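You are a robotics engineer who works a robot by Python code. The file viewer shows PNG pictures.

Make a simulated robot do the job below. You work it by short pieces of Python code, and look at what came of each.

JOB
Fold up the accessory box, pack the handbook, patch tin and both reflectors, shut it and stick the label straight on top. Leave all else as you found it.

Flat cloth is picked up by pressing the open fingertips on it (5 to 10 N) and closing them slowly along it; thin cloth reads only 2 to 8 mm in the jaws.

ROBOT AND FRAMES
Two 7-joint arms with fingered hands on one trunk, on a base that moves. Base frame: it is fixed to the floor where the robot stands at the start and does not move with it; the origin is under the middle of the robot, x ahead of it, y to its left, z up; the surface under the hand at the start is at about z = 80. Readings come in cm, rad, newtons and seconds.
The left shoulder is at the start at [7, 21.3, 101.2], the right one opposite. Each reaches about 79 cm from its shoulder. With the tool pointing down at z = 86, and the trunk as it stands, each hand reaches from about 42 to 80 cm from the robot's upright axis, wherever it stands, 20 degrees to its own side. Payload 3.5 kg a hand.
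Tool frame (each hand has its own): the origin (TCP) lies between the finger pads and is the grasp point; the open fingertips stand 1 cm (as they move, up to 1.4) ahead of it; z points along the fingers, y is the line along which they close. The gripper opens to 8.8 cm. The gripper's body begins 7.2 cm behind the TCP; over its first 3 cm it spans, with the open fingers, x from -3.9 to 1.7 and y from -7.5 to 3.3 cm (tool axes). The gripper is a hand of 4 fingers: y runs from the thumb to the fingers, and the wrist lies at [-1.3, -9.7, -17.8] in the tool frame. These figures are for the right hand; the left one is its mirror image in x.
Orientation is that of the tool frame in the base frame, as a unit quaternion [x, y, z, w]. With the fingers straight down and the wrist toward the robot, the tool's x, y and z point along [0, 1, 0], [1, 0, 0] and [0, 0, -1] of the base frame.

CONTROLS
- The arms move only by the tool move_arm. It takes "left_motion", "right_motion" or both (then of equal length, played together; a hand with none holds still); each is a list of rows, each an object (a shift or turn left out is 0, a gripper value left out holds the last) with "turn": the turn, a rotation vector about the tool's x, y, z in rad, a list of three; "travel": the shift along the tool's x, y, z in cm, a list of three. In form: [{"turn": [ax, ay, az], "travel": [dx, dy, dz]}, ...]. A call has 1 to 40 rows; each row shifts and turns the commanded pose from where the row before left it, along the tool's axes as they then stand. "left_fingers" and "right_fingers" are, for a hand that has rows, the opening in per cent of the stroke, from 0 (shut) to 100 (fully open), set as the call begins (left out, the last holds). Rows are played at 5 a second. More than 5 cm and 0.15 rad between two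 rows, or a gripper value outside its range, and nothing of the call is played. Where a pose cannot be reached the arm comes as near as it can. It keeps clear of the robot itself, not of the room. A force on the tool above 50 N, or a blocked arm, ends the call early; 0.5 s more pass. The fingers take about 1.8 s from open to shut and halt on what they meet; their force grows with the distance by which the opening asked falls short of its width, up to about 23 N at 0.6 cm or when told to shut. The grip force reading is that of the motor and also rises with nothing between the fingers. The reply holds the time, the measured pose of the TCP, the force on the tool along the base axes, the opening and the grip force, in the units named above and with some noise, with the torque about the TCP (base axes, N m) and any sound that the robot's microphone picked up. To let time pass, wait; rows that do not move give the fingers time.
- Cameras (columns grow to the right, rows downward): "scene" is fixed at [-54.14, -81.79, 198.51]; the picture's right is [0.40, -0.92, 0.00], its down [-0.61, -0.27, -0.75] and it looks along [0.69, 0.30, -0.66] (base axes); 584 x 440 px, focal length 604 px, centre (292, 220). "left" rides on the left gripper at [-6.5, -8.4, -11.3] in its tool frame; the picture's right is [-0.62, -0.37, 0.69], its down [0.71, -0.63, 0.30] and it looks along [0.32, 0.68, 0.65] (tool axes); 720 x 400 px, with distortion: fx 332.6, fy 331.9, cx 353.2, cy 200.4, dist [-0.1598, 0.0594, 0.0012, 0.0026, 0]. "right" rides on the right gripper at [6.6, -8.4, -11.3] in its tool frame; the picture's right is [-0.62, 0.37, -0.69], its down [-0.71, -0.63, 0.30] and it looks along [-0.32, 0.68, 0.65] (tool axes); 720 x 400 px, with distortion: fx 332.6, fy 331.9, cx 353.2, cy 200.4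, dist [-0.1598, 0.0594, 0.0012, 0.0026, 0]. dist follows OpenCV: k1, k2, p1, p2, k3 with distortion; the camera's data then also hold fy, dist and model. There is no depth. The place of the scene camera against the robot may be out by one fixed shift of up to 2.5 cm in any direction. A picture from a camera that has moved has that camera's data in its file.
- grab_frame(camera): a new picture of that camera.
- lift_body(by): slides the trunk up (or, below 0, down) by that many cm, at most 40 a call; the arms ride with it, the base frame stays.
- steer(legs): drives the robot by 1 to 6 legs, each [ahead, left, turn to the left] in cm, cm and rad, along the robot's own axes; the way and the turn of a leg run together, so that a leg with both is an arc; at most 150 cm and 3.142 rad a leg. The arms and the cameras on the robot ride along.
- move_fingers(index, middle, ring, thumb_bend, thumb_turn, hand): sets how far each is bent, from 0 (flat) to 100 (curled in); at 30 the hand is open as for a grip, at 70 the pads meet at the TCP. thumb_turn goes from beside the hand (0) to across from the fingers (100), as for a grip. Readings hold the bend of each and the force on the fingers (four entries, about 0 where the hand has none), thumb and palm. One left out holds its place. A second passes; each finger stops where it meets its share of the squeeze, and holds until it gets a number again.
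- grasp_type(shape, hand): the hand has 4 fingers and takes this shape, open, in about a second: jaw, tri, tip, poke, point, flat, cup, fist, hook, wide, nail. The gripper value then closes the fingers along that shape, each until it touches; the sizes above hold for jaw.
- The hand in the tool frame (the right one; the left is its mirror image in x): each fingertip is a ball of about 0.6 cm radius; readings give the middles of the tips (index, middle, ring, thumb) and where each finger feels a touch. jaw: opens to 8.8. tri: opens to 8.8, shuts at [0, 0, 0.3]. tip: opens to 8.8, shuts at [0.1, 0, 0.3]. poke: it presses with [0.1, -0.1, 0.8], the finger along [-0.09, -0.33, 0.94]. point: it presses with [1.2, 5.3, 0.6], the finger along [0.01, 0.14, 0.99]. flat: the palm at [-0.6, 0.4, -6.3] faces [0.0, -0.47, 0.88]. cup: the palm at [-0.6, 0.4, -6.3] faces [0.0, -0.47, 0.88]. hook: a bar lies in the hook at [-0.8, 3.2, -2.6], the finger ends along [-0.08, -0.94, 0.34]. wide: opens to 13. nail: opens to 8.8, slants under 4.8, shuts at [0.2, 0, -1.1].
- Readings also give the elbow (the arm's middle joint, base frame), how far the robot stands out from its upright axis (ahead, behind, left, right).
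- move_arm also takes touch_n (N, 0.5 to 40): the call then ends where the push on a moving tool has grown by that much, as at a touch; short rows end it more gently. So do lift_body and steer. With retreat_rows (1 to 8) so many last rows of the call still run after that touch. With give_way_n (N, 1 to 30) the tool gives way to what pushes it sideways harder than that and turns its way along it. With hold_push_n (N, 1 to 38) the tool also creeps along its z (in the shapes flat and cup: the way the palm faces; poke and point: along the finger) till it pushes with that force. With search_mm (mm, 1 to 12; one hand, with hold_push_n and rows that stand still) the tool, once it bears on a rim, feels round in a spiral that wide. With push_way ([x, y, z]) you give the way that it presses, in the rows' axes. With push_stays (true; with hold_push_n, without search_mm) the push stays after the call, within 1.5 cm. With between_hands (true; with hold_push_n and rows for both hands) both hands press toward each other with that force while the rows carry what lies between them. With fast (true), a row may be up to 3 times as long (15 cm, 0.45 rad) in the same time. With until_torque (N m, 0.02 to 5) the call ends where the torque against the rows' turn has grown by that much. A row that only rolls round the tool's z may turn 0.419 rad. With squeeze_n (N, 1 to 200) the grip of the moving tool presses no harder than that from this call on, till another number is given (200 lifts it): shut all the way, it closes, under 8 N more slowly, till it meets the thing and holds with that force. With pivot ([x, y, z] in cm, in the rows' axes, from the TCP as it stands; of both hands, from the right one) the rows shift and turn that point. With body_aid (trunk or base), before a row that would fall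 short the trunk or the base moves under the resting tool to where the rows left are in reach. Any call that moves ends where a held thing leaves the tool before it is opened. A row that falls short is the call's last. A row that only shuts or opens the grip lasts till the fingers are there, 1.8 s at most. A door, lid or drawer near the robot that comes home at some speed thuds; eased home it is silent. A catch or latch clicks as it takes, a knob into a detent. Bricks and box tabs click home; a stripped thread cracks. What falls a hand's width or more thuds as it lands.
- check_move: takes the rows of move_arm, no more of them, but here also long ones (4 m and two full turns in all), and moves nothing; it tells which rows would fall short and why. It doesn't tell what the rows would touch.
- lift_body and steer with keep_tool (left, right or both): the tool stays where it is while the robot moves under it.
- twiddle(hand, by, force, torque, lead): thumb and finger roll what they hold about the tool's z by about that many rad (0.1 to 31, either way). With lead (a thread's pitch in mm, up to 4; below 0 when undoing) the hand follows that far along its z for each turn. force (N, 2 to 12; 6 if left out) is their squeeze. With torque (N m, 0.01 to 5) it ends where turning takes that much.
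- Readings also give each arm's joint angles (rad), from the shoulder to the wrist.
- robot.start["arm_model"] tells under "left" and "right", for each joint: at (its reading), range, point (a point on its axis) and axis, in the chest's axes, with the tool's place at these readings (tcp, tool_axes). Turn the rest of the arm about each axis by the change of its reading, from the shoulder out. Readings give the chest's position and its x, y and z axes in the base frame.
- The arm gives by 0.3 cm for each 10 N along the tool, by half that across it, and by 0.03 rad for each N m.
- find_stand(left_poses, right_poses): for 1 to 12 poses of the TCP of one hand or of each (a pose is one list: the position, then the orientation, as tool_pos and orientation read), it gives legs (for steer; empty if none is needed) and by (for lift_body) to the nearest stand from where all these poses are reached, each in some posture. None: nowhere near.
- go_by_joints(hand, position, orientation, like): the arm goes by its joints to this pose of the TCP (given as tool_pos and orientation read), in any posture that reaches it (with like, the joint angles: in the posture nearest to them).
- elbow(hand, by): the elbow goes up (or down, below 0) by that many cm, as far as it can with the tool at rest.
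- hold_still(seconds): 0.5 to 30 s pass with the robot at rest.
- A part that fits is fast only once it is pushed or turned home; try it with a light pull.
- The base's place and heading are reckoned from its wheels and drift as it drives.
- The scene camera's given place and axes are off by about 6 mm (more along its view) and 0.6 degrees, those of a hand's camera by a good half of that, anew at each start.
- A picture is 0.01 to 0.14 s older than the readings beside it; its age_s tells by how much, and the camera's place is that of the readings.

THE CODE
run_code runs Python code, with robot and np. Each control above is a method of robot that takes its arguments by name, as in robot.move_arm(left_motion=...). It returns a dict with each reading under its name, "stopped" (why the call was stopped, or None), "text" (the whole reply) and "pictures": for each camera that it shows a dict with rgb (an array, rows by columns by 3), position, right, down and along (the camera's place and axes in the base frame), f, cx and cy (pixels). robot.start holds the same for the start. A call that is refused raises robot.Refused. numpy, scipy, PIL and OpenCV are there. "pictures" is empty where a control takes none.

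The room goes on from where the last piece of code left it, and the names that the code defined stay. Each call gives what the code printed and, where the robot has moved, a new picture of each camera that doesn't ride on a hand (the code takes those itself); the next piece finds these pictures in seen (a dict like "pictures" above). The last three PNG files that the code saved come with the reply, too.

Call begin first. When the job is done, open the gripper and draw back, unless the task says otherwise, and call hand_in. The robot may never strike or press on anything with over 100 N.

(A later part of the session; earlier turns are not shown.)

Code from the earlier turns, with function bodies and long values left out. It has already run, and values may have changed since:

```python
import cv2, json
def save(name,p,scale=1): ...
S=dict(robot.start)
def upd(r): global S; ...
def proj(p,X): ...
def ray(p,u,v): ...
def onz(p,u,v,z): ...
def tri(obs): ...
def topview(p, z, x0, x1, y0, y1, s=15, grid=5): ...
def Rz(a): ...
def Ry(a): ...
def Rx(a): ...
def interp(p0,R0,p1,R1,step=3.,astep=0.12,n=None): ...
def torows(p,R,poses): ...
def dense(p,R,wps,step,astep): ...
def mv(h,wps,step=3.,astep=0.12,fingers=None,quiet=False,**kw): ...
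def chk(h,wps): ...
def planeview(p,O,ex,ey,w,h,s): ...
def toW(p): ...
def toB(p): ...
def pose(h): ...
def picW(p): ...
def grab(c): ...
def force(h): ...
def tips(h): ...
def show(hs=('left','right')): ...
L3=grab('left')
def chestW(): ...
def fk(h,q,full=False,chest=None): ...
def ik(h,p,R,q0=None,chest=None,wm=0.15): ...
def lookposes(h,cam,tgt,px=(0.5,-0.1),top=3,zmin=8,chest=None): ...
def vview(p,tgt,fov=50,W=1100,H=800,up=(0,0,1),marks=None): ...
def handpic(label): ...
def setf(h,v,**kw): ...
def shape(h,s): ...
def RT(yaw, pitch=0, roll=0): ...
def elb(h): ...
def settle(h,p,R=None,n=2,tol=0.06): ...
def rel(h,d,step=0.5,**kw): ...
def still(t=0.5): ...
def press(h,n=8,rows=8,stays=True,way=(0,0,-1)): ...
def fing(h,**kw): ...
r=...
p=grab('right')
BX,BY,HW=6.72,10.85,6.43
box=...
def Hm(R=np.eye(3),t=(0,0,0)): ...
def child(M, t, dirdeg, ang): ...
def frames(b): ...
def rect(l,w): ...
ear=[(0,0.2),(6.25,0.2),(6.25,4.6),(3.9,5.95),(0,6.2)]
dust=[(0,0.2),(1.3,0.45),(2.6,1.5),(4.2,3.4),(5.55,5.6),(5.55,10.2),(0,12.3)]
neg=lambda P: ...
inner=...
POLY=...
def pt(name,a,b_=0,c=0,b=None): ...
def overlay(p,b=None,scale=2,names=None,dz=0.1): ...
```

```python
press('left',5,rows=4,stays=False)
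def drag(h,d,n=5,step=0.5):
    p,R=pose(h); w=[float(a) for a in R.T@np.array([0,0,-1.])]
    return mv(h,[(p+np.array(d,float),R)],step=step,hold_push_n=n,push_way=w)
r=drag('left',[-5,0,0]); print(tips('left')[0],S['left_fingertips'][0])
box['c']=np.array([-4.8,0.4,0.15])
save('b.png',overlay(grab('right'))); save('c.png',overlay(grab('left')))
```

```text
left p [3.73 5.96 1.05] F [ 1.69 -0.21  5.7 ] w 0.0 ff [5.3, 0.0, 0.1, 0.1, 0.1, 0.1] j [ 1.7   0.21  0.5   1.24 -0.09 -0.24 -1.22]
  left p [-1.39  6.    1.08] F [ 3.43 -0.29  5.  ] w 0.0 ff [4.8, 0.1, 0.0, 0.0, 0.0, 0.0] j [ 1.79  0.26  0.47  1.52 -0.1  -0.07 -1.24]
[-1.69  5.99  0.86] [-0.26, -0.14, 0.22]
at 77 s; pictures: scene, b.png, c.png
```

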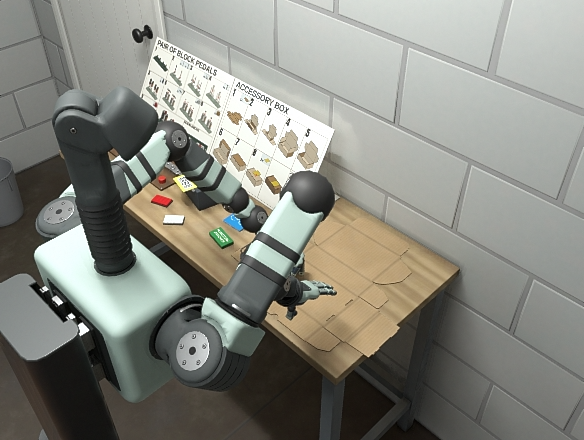

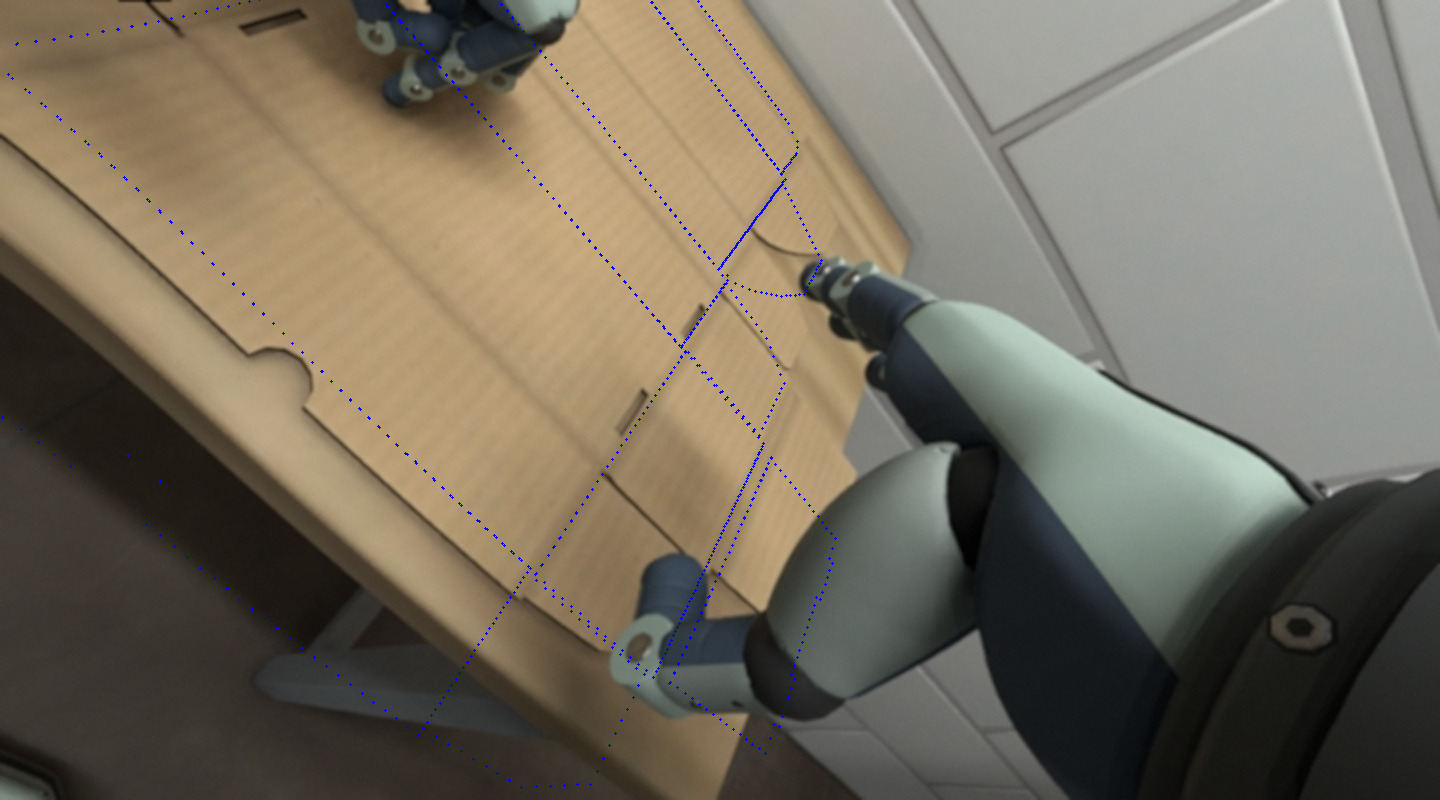

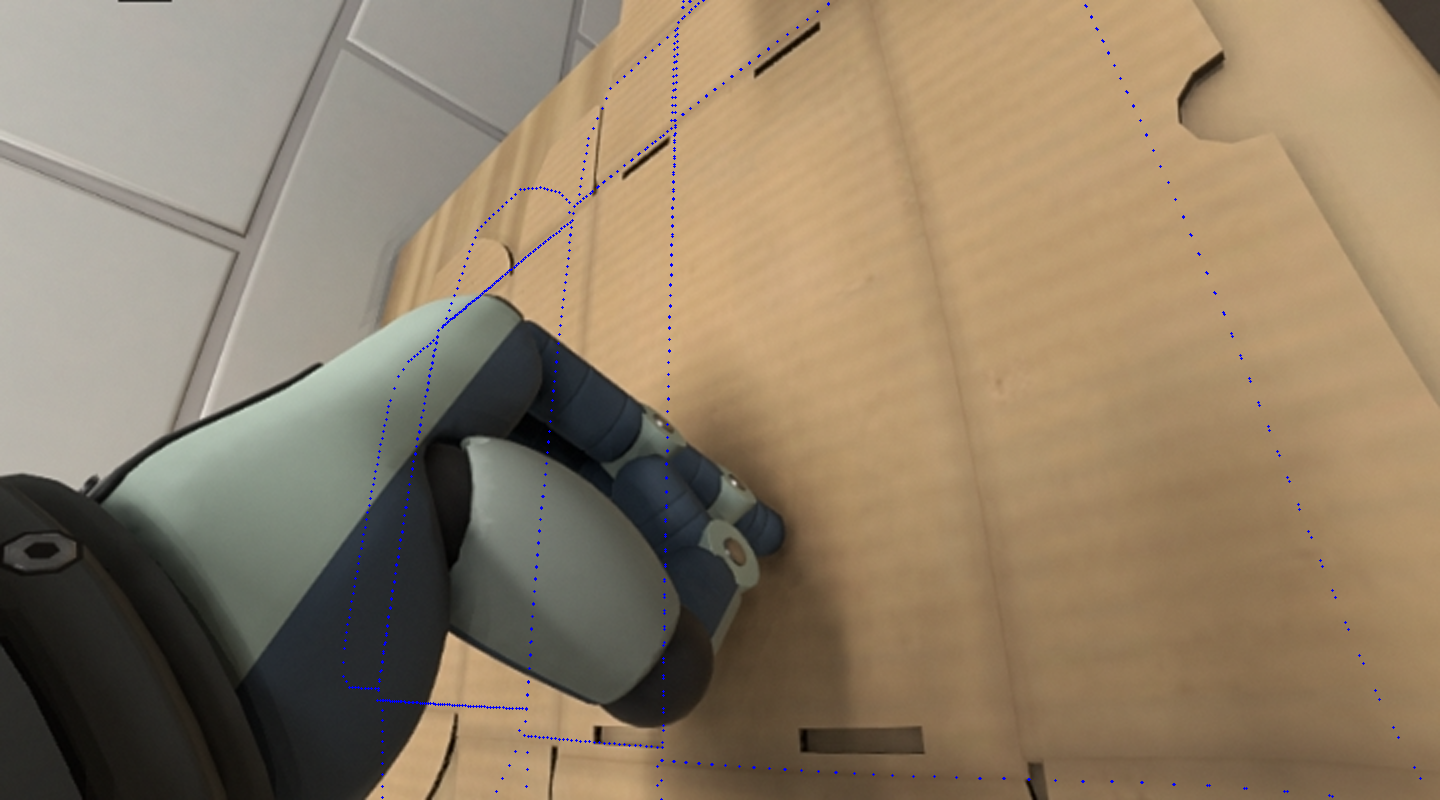

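```python
box['c']=np.array([0.1,0.4,0.15])
rel('left',[0,0,4],step=2)
shape('left','jaw')
mv('right',[([-12,-16,12],RT(0))])
wp=[([2.5,4.5,4],RT(-80))]
print(chk('left',wp)); mv('left',wp)
mv('left',[([2.5,4.5,1.6],RT(-80))],step=1)
press('left',6,rows=8,stays=False); print(tips('left'),S['left_touch'])
r=drag('left',[-2,0,0],n=6,step=0.4); print(tips('left'))
save('b.png',overlay(grab('right'))); save('c.png',overlay(grab('left')))
```

```text
left p [-1.44  5.98  4.87] F [-0.78 -0.19 -0.2 ] w 0.0 ff [0.0, 0.0, 0.1, 0.0, 0.1, 0.1] j [ 1.9   0.28  0.47  1.61 -0.07 -0.08 -1.21]
  right p [-12.07 -16.03  12.12] F [-0.24 -0.2   0.5 ] w 8.68 ff [0.0, 0.0, 0.0, 0.0, 0.0, 0.0] j [2.31 0.25 0.48 2.39 0.64 0.61 0.21]
every row is in reach
left fingertips at the last pose, as now bent (base frame): [[47.6, -44.0, 83.6], [48.9, -44.7, 83.6], [50.3, -45.0, 83.9], [49.9, -34.7, 83.8]]
  left p [2.34 4.51 3.93] F [-0.09 -0.04  0.4 ] w 8.62 ff [0.0, 0.0, 0.0, 0.0, 0.0, 0.1] j [ 1.74  0.16  0.45  1.16 -0.2  -0.54 -1.39]
  left p [2.68 4.4  1.61] F [-0.2   0.24  0.7 ] w 8.62 ff [0.0, 0.1, 0.0, 0.0, 0.1, 0.0] j [ 1.67  0.15  0.45  1.1  -0.21 -0.53 -1.4 ]
  left p [2.61 4.67 1.23] F [-2.1   2.41  5.8 ] w 8.65 ff [0.0, 6.0, 0.0, 0.0, 0.0, 0.0] j [ 1.65  0.15  0.45  1.08 -0.23 -0.53 -1.4 ]
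[[ 3.02 -0.28  1.11]
 [ 4.39 -0.07  0.89]
 [ 5.76  0.18  1.28]
 [ 1.62  9.51  1.07]] [None, [0.77, 5.23, 0.99], None, None]
  left p [0.95 4.35 1.16] F [ 2.2  -0.44  5.1 ] w 8.65 ff [0.1, 5.0, 0.0, 0.1, 0.8, 0.0] j [ 1.7   0.17  0.43  1.2  -0.23 -0.44 -1.41]
[[ 1.38 -0.6   1.02]
 [ 2.72 -0.59  1.07]
 [ 4.12 -0.12  1.2 ]
 [ 0.01  9.23  0.99]]
at 85 s; pictures: scene, b.png, c.png
```

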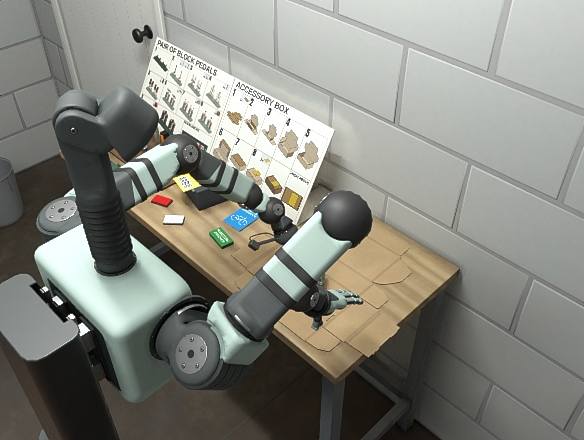

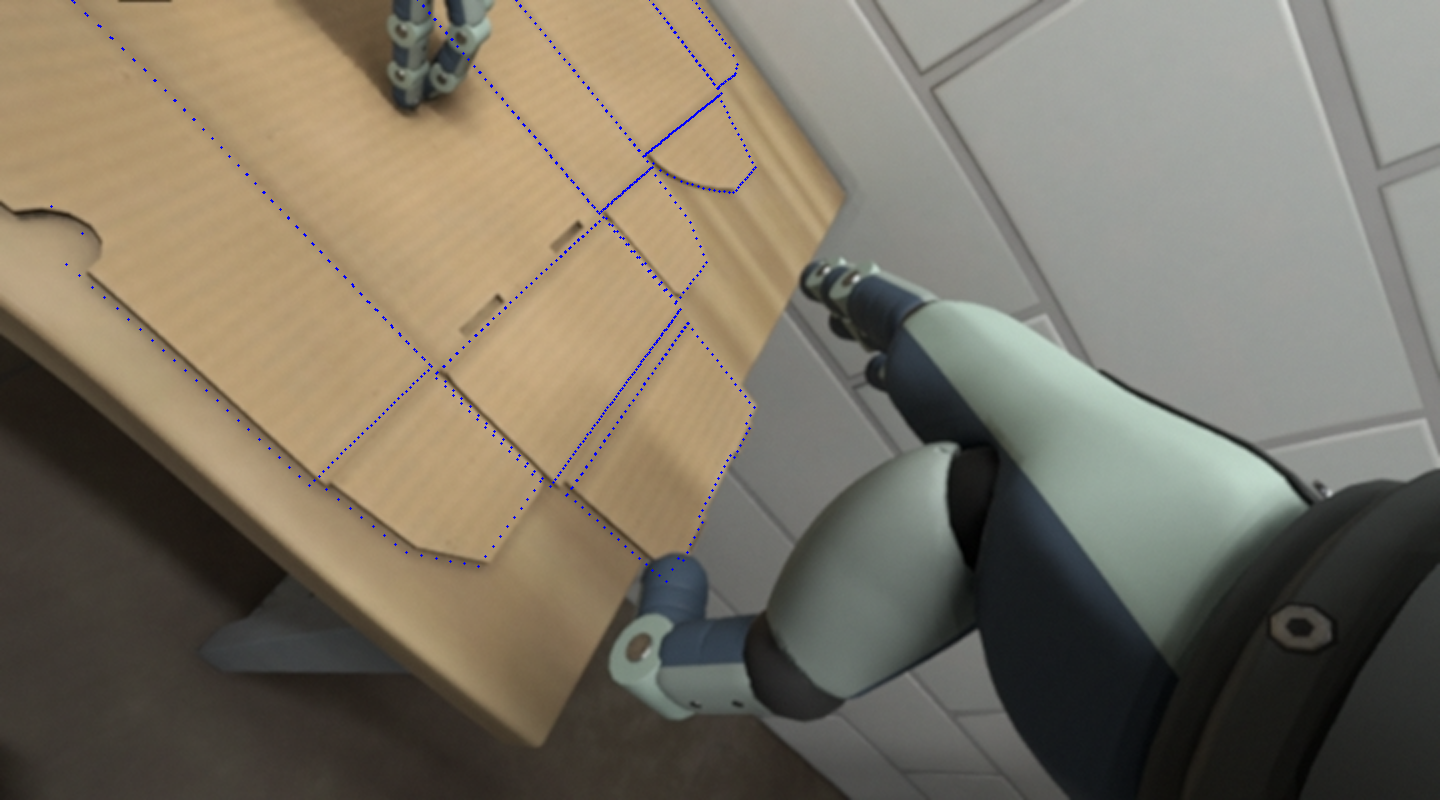

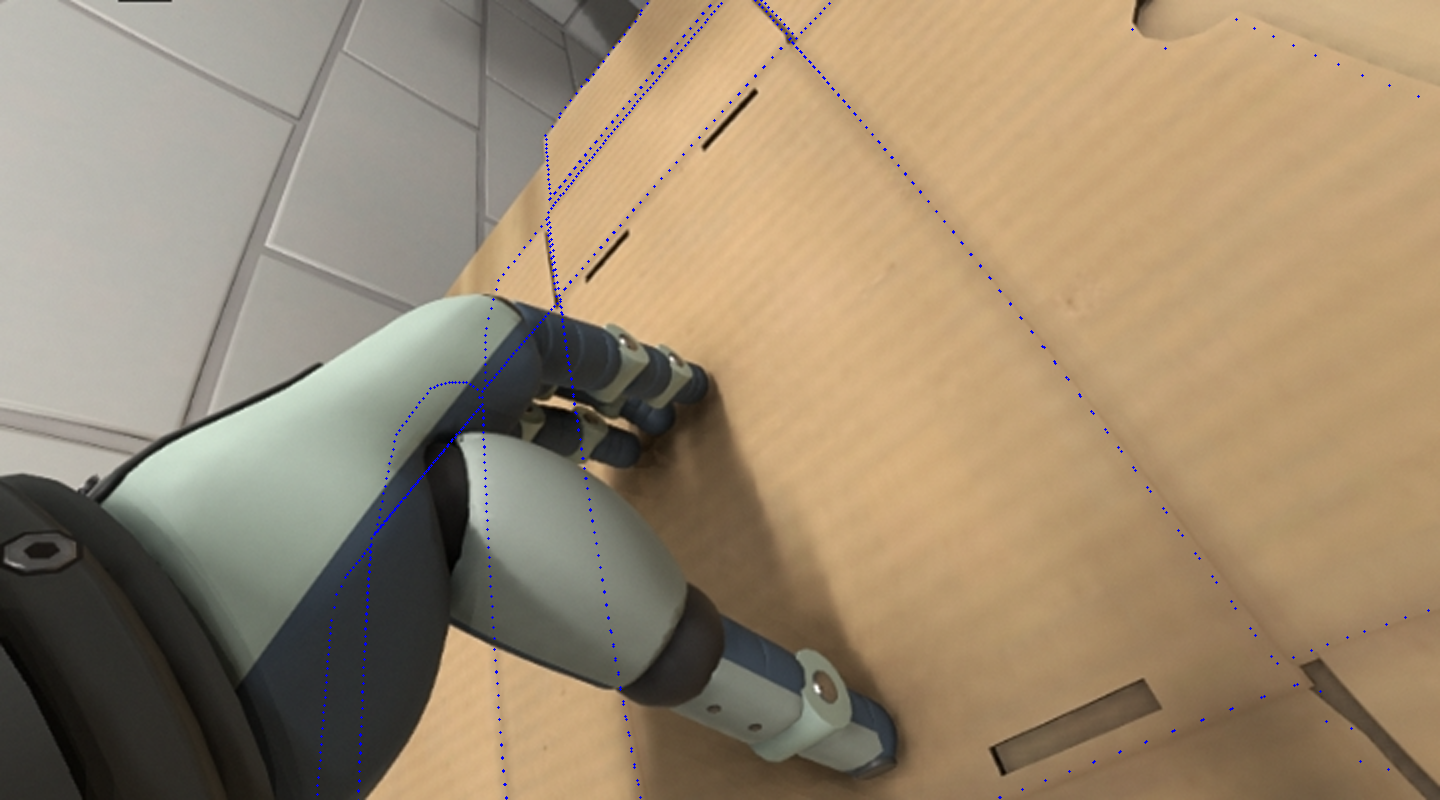

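```python
rel('left',[0,0,4],step=2)
shape('left','flat'); still(0.8); print(S['left_fingertips'])
def tcp_for(h,i,target,R):
    return np.array(target,float)-R@np.array(S[h+'_fingertips'][i])
R=RT(-60)
wp=[(tcp_for('left',1,[3.5,2,4],R),R)]
print(chk('left',wp)); mv('left',wp)
mv('left',[(tcp_for('left',1,[3.5,2,1.3],R),R)],step=1)
press('left',5,rows=8,stays=False); print(tips('left'),S['left_touch'],S['left_fingertips'])
r=drag('left',[-2,0,0],n=5,step=0.4); print(tips('left'))
save('b.png',overlay(grab('right'))); save('c.png',overlay(grab('left')))
```

```text
left p [0.62 4.32 4.86] F [0.27 0.96 0.1 ] w 8.64 ff [0.1, 0.1, 0.0, 0.0, 0.1, 0.0] j [ 1.81  0.18  0.43  1.3  -0.21 -0.46 -1.38]
[[-0.99, 8.12, -2.1], [0.94, 8.87, -1.57], [2.66, 8.2, -1.99], [-3.43, 4.67, -4.05]]
every row is in reach
left fingertips at the last pose, as now bent (base frame): [[47.0, -41.8, 84.4], [49.0, -42.3, 83.9], [50.7, -41.3, 84.3], [44.0, -38.8, 86.3]]
  left p [-1.77  9.4   2.44] F [-0.27 -0.42  0.1 ] w 8.07 ff [0.0, 0.0, 0.1, 0.0, 0.0, 0.0] j [ 1.85  0.32  0.39  1.58 -0.16 -0.09 -1.27]
  left p [-1.76  9.2  -0.39] F [-0.04 -0.45  0.6 ] w 8.07 ff [0.0, 0.0, 0.0, 0.0, 0.0, 0.1] j [ 1.77  0.3   0.39  1.51 -0.18 -0.08 -1.28]
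  left p [-1.83  9.3  -1.37] F [-1.19  1.15  4.4 ] w 8.07 ff [0.0, 4.2, 0.3, 0.0, 0.1, 0.0] j [ 1.74  0.3   0.39  1.49 -0.2  -0.08 -1.29]
[[ 1.35  1.78  0.78]
 [ 3.5   1.88  0.61]
 [ 4.56  3.53  0.69]
 [-2.43  3.49  2.72]] [None, [0.96, 9.11, -1.45], None, None] [[-0.99, 8.12, -2.1], [0.92, 9.1, -1.92], [2.66, 8.2, -1.99], [-3.4, 4.76, -4.08]]
  left p [-3.49  9.15 -1.16] F [ 2.  -0.2  6.5] w 8.07 ff [0.0, 5.3, 0.0, 0.1, 0.0, 0.0] j [ 1.76  0.32  0.37  1.58 -0.21 -0.01 -1.31]
[[-0.28  1.66  1.05]
 [ 1.9   1.92  0.69]
 [ 2.92  3.43  0.97]
 [-4.08  3.36  2.97]]
at 94 s; pictures: scene, b.png, c.png
```

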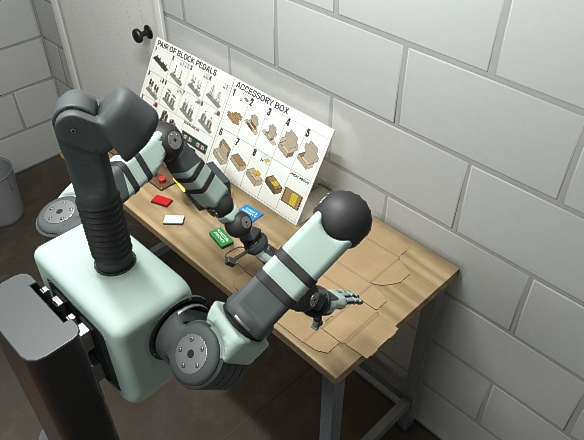

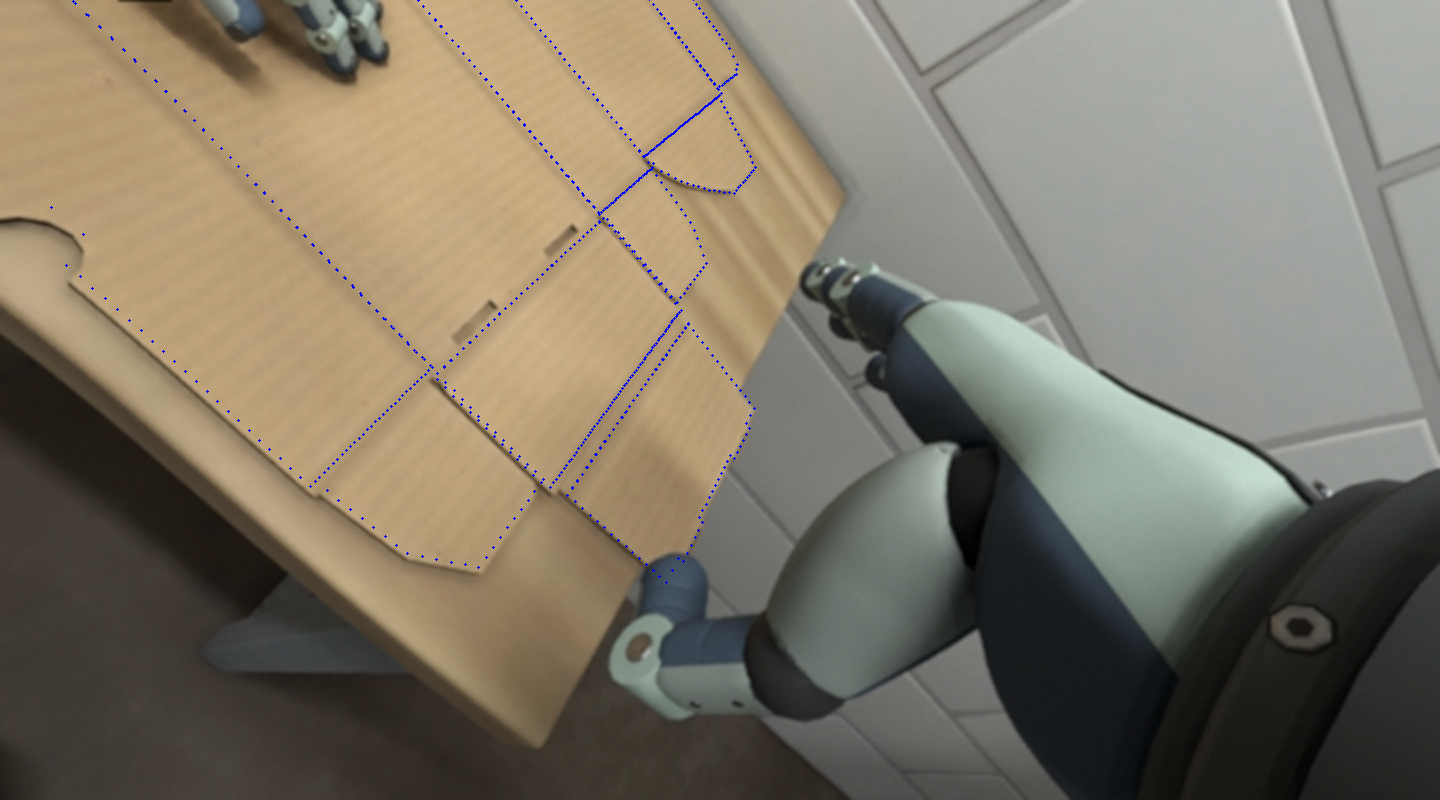

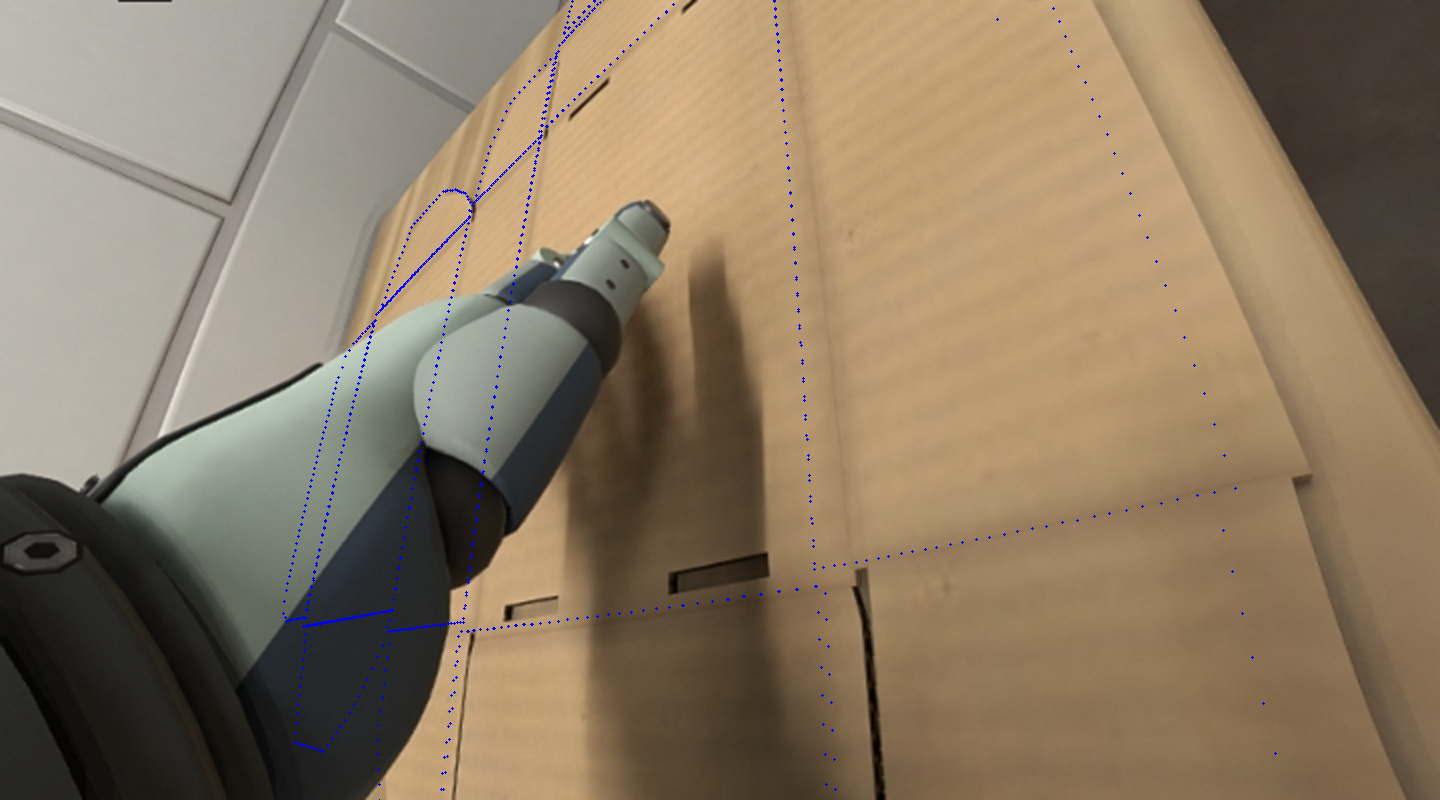

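```python
press('left',8,rows=4,stays=False)
r=drag('left',[-2.5,0,0],n=8,step=0.5); print(tips('left'))
pr=grab('right'); pl=grab('left')
save('b.png',topview(pr,0.25,-20,20,-28,12,25,5)); save('c.png',overlay(pl))
```

```text
left p [-3.48  9.2  -1.34] F [0.7  1.23 7.6 ] w 8.07 ff [0.1, 7.5, 0.0, 0.0, 0.0, 0.0] j [ 1.76  0.32  0.37  1.58 -0.22 -0.01 -1.31]
  left p [-5.89  9.28 -1.36] F [3.3  0.62 7.6 ] w 8.07 ff [0.0, 7.4, 0.1, 0.0, 0.0, 0.0] j [ 1.78  0.34  0.35  1.69 -0.23  0.07 -1.34]
[[-2.67  1.81  0.92]
 [-0.57  2.06  0.64]
 [ 0.52  3.59  0.83]
 [-6.48  3.52  2.81]]
at 97 s; pictures: scene, b.png, c.png
```

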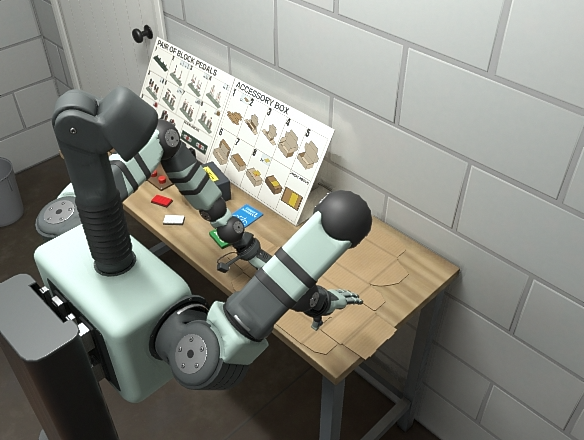

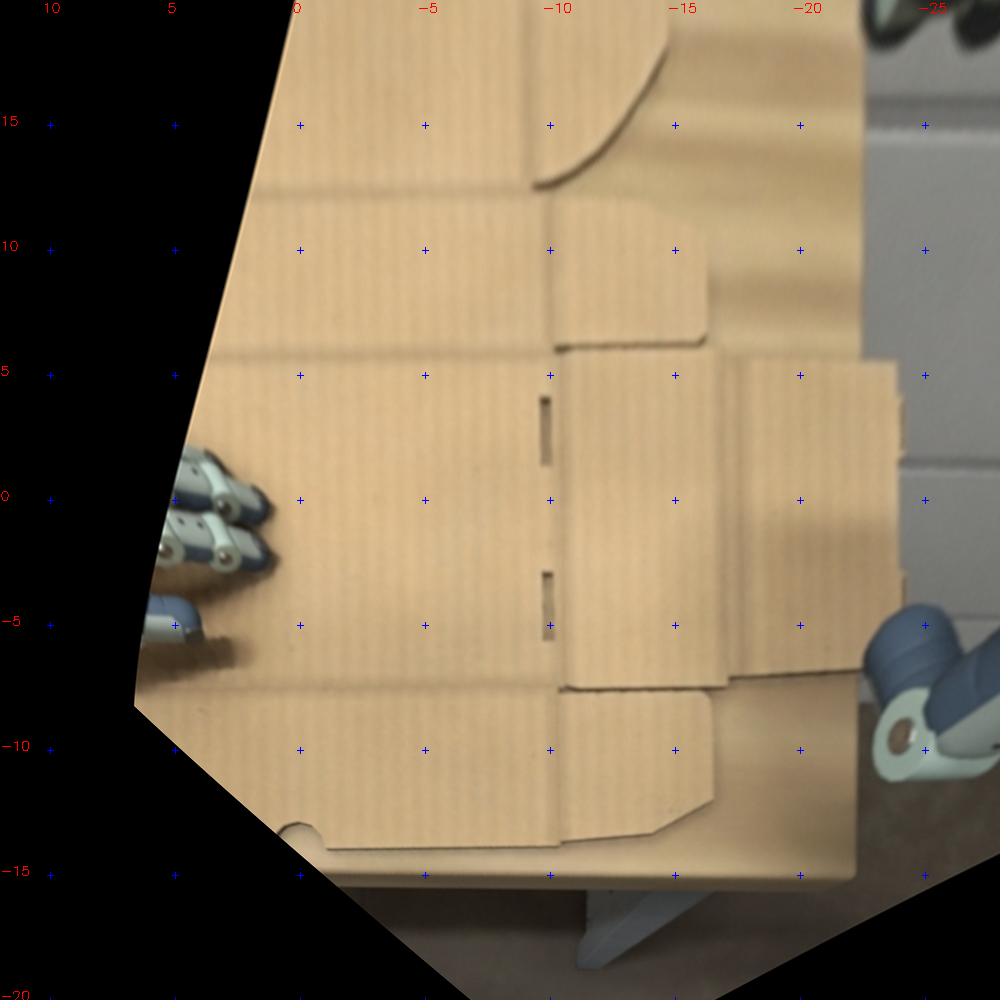

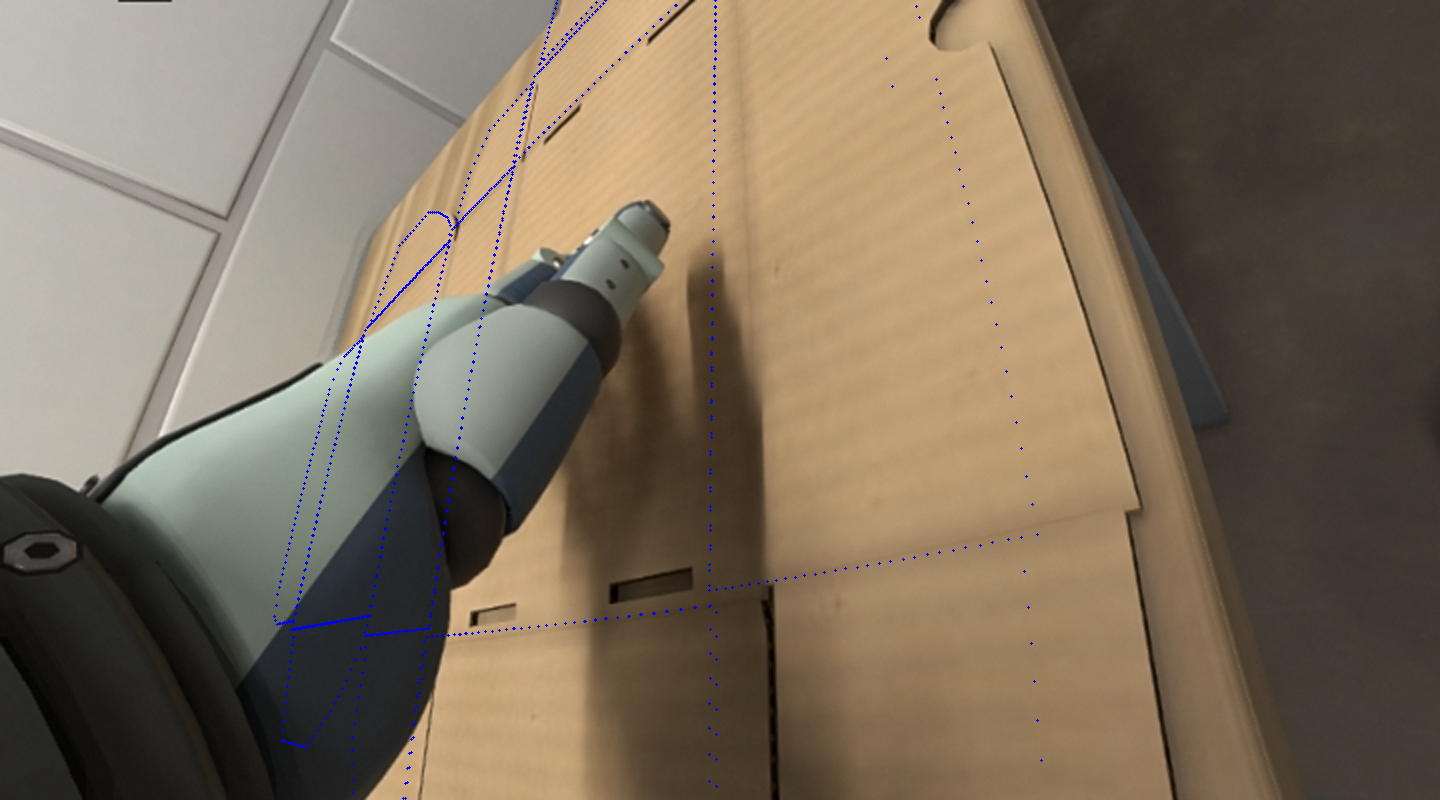

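```python
def mv2(wl,wr,step=3.,astep=0.12,quiet=False,**kw):
    # same number of waypoints for both hands
    out={'left':[],'right':[]}; cur={h:pose(h) for h in out}; st=dict(cur)
    for a,b in zip(wl,wr):
        tg={'left':(np.array(a[0],float),cur['left'][1] if a[1] is None else a[1]),'right':(np.array(b[0],float),cur['right'][1] if b[1] is None else b[1])}
        n=max(len(interp(*cur[h],*tg[h],step,astep)) for h in out)
        for h in out: out[h]+=interp(*cur[h],*tg[h],n=n)
        cur=tg
    rl=torows(*st['left'],out['left']); rr=torows(*st['right'],out['right'])
    for i in range(0,len(rl),40):
        r=upd(robot.move_arm(left_motion=rl[i:i+40],right_motion=rr[i:i+40],**kw))
        if r['stopped']: print('STOP',r['stopped']); break
    if not quiet: show()
    return r
box['c']=np.array([-0.95,0.35,0.15]); box['yaw']=0.9
rel('left',[0,0,6],step=2,quiet=True)
shape('left','poke'); shape('right','poke'); still(1.0)
print(S['left_fingertips'],S['right_fingertips'])
Rl,Rr=RT(-20),RT(20)
tl=pt('base',7.9,18.1); tr=pt('base',7.9,-18.1); print(tl,tr)
mv2([(tcp_for('left',0,[tl[0],tl[1],5],Rl),Rl)],[(tcp_for('right',0,[tr[0],tr[1],5],Rr),Rr)])
mv2([(tcp_for('left',0,[tl[0],tl[1],1.3],Rl),Rl)],[(tcp_for('right',0,[tr[0],tr[1],1.3],Rr),Rr)],step=1)
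print(tips('left')[0],tips('right')[0])
save('b.png',overlay(grab('right'))); save('c.png',overlay(grab('left')))
```

```text
[[-0.2, 0.15, 0.32], [0.81, -0.3, -3.86], [2.1, -0.49, -4.62], [-0.47, -0.18, -3.49]] [[0.19, -0.07, 0.19], [-0.8, -0.29, -4.02], [-2.11, -0.62, -4.59], [0.48, -0.19, -3.46]]
[ 6.66 18.57  0.15] [  7.23 -17.62   0.15]
  left p [ 6.44 18.77  5.04] F [ 0.01 -0.32 -0.4 ] w 0.01 ff [0.0, 0.0, 0.1, 0.0, 0.1, 0.1] j [ 1.91  0.38  0.39  1.48  0.09  0.09 -0.74]
  right p [  7.36 -17.49   5.32] F [-0.99  0.91 -0.4 ] w 0.0 ff [0.0, 0.0, 0.0, 0.1, 0.0, 0.0] j [ 1.9   0.31  0.38  1.44  0.09  0.07 -0.66]
  left p [ 6.72 18.7   1.85] F [-0.67  0.07  0.1 ] w 0.01 ff [0.0, 0.0, 0.0, 0.0, 0.1, 0.1] j [ 1.79  0.38  0.42  1.38  0.07  0.1  -0.77]
  right p [  7.24 -17.94   1.32] F [0.  0.  0.9] w 0.0 ff [0.1, 0.1, 0.1, 0.1, 0.0, 0.0] j [ 1.79  0.29  0.37  1.36  0.04  0.11 -0.68]
[ 6.8  18.46  1.53] [  7.11 -17.78   1.13]
at 105 s; pictures: scene, b.png, c.png
```

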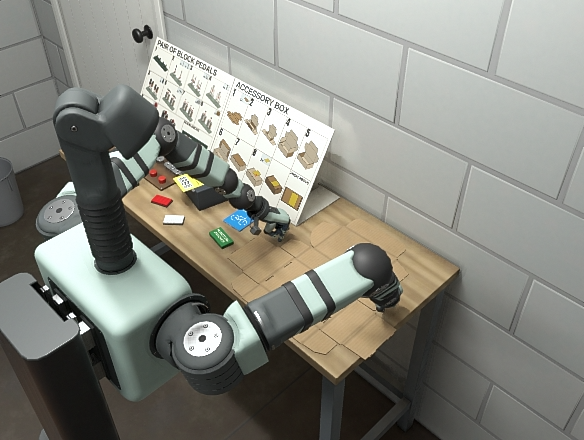

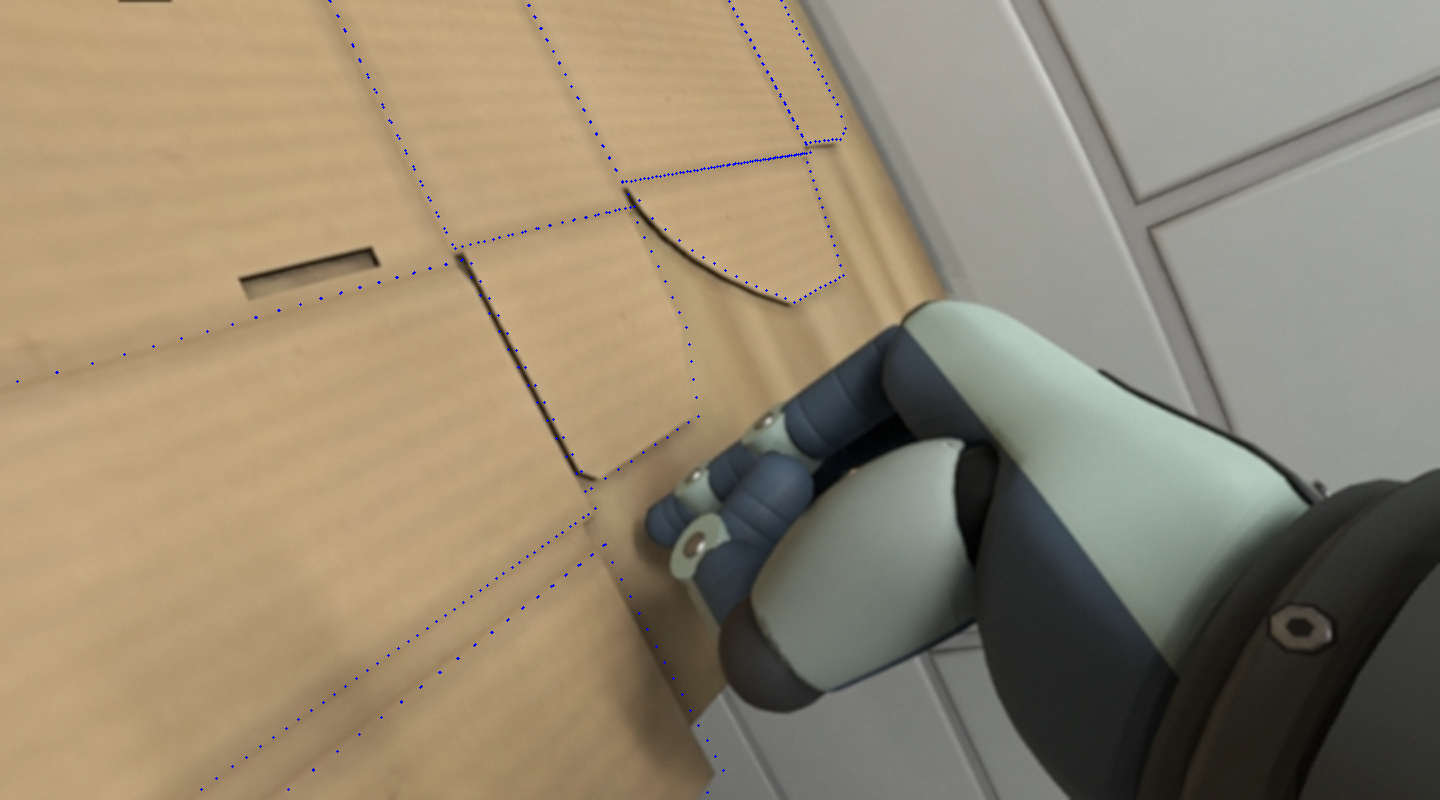

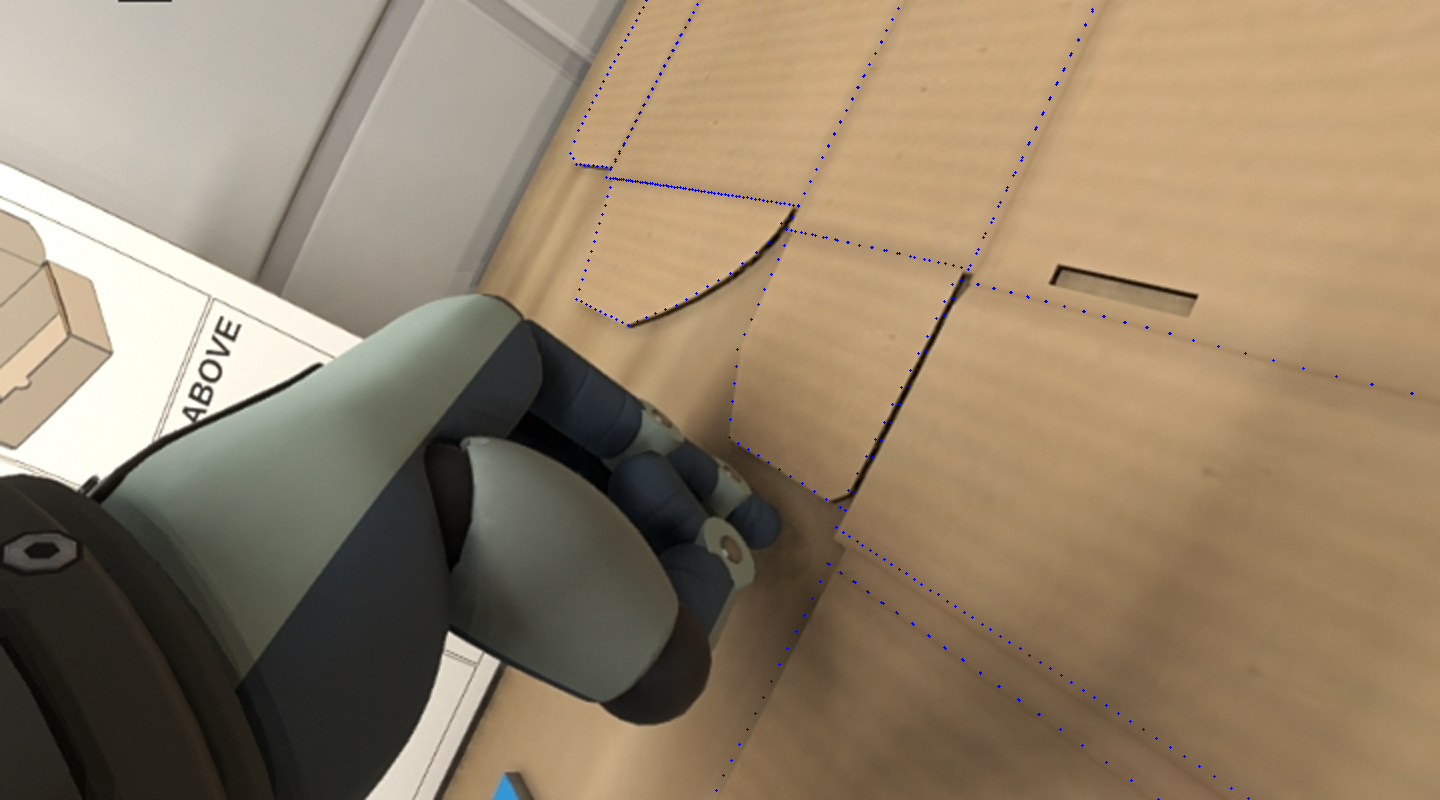

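```python
Z=[{'travel':[0,0,0]}]
r=upd(robot.move_arm(left_motion=Z*8,right_motion=Z*8,hold_push_n=2.5,push_way=[0,0,1])); show(); print(tips('left')[0],tips('right')[0])
pl,pr=pose('left')[0],pose('right')[0]
r=mv2([(pl+[-3.0,-1.5,0],None)],[(pr+[-3.3,-1.0,0],None)],step=0.4,hold_push_n=2.5,push_way=[0,0,1]); print(tips('left')[0],tips('right')[0])
box['c']=np.array([-3.2,-0.3,0.15]); box['yaw']=0
save('b.png',overlay(grab('right'))); save('c.png',overlay(grab('left')))
```

```text
left p [ 6.7  18.67  1.03] F [-0.28 -0.11  0.9 ] w 0.01 ff [0.1, 0.0, 0.0, 0.0, 0.0, 0.0] j [ 1.77  0.37  0.42  1.36  0.05  0.1  -0.77]
  right p [  7.38 -18.01   0.89] F [0.4  0.37 4.  ] w 0.0 ff [3.9, 0.1, 0.0, 0.0, 0.0, 0.0] j [ 1.77  0.29  0.37  1.34  0.03  0.11 -0.68]
[ 6.78 18.43  0.71] [  7.23 -17.85   0.74]
  left p [ 3.72 17.38  1.02] F [0.65 1.11 2.9 ] w 0.01 ff [2.4, 0.0, 0.0, 0.1, 0.0, 0.1] j [ 1.81  0.38  0.41  1.52  0.07  0.22 -0.76]
  right p [  3.97 -19.1    0.85] F [ 0.29 -0.75  1.2 ] w 0.0 ff [1.1, 0.1, 0.0, 0.1, 0.0, 0.1] j [ 1.83  0.34  0.33  1.52  0.01  0.21 -0.71]
[ 3.66 17.16  0.78] [  3.81 -18.94   0.7 ]
at 109 s; pictures: scene, b.png, c.png
```

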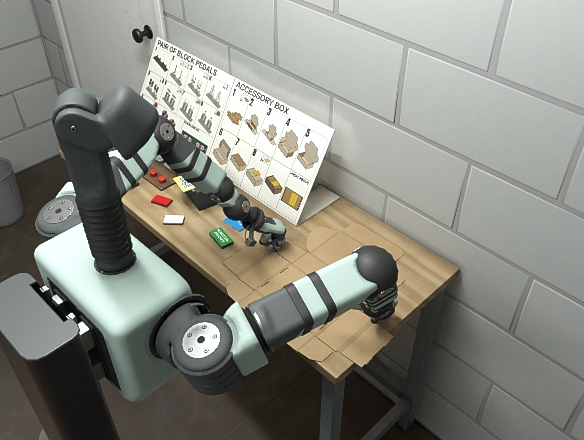

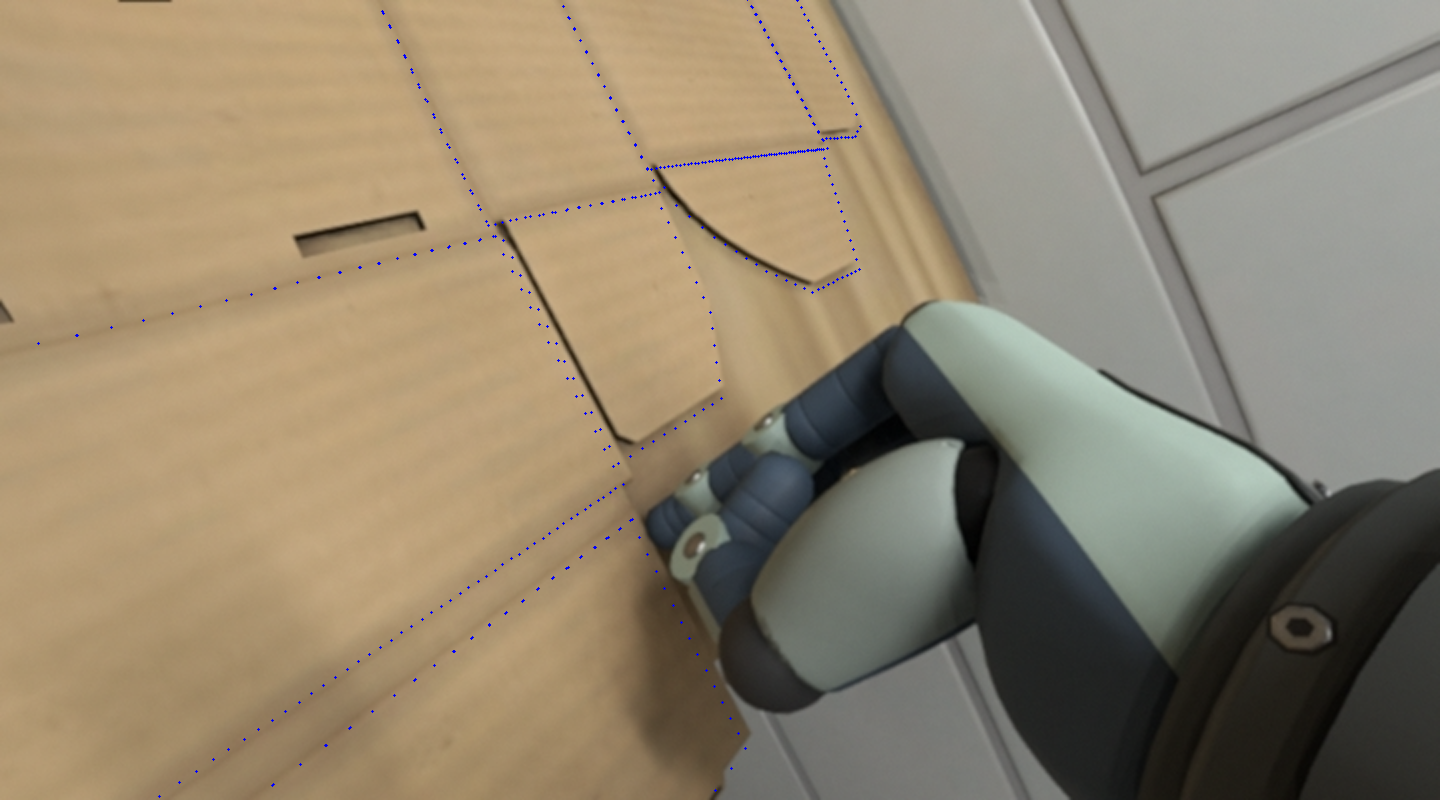

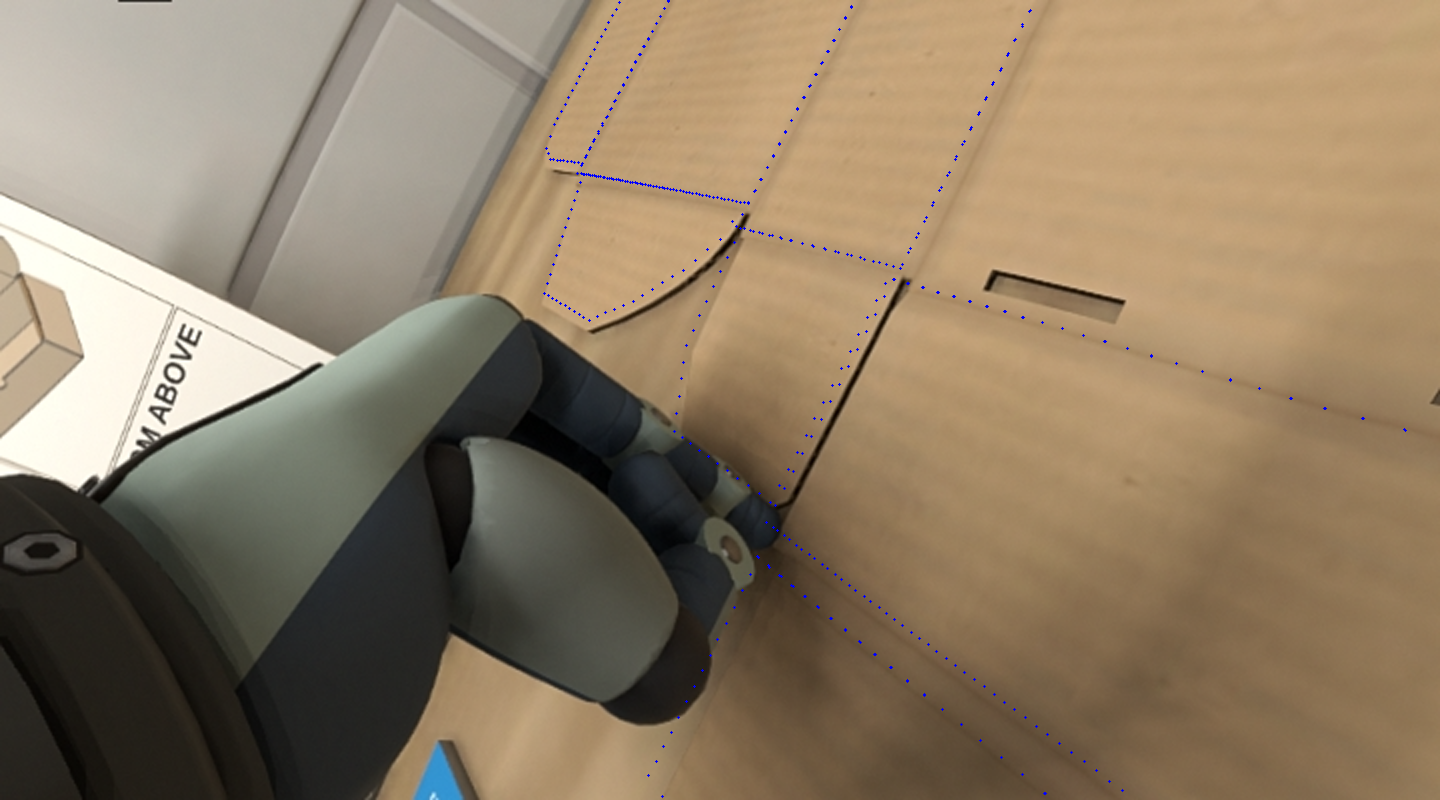

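```python
pl,pr=pose('left')[0],pose('right')[0]
r=mv2([(pl+[-7.0,-3.2,0],None)],[(pr+[-7.5,-2.3,0],None)],step=0.5,hold_push_n=2.5,push_way=[0,0,1]); print(tips('left')[0],tips('right')[0])
rel('right',[0,0,3],step=1.5,quiet=True)
mv('right',[([-5,-28,12],RT(10))])
r=drag('left',[0,-6.6,0],n=2.5,step=0.5); print(tips('left')[0])
box['c']=np.array([-10.4,-10,0.15]); box['yaw']=0
pr=grab('right');pl=grab('left')
save('b.png',overlay(pr)); save('c.png',overlay(pl))
```

```text
left p [-3.29 13.98  0.83] F [1.03 1.79 3.8 ] w 0.01 ff [5.1, 0.0, 0.0, 0.0, 0.0, 0.0] j [ 1.86  0.37  0.42  1.82  0.1   0.47 -0.71]
  right p [ -3.58 -21.3    0.97] F [1.8  0.05 3.1 ] w 0.0 ff [4.1, 0.0, 0.1, 0.0, 0.0, 0.0] j [ 1.93  0.46  0.23  1.84 -0.08  0.41 -0.81]
[-3.55 13.85  0.56] [ -3.51 -21.05   0.74]
  right p [ -5.15 -28.22  12.12] F [0.  0.  0.2] w 0.0 ff [0.1, 0.1, 0.0, 0.1, 0.0, 0.0] j [ 2.4   0.61  0.05  2.07  0.07  0.3  -0.7 ]
  left p [-3.21  7.24  0.79] F [-0.26  2.36  3.  ] w 0.01 ff [4.1, 0.0, 0.0, 0.0, 0.0, 0.0] j [ 1.83  0.21  0.53  1.78  0.26  0.51 -0.53]
[-3.39  7.05  0.59]
at 119 s; pictures: scene, b.png, c.png
```

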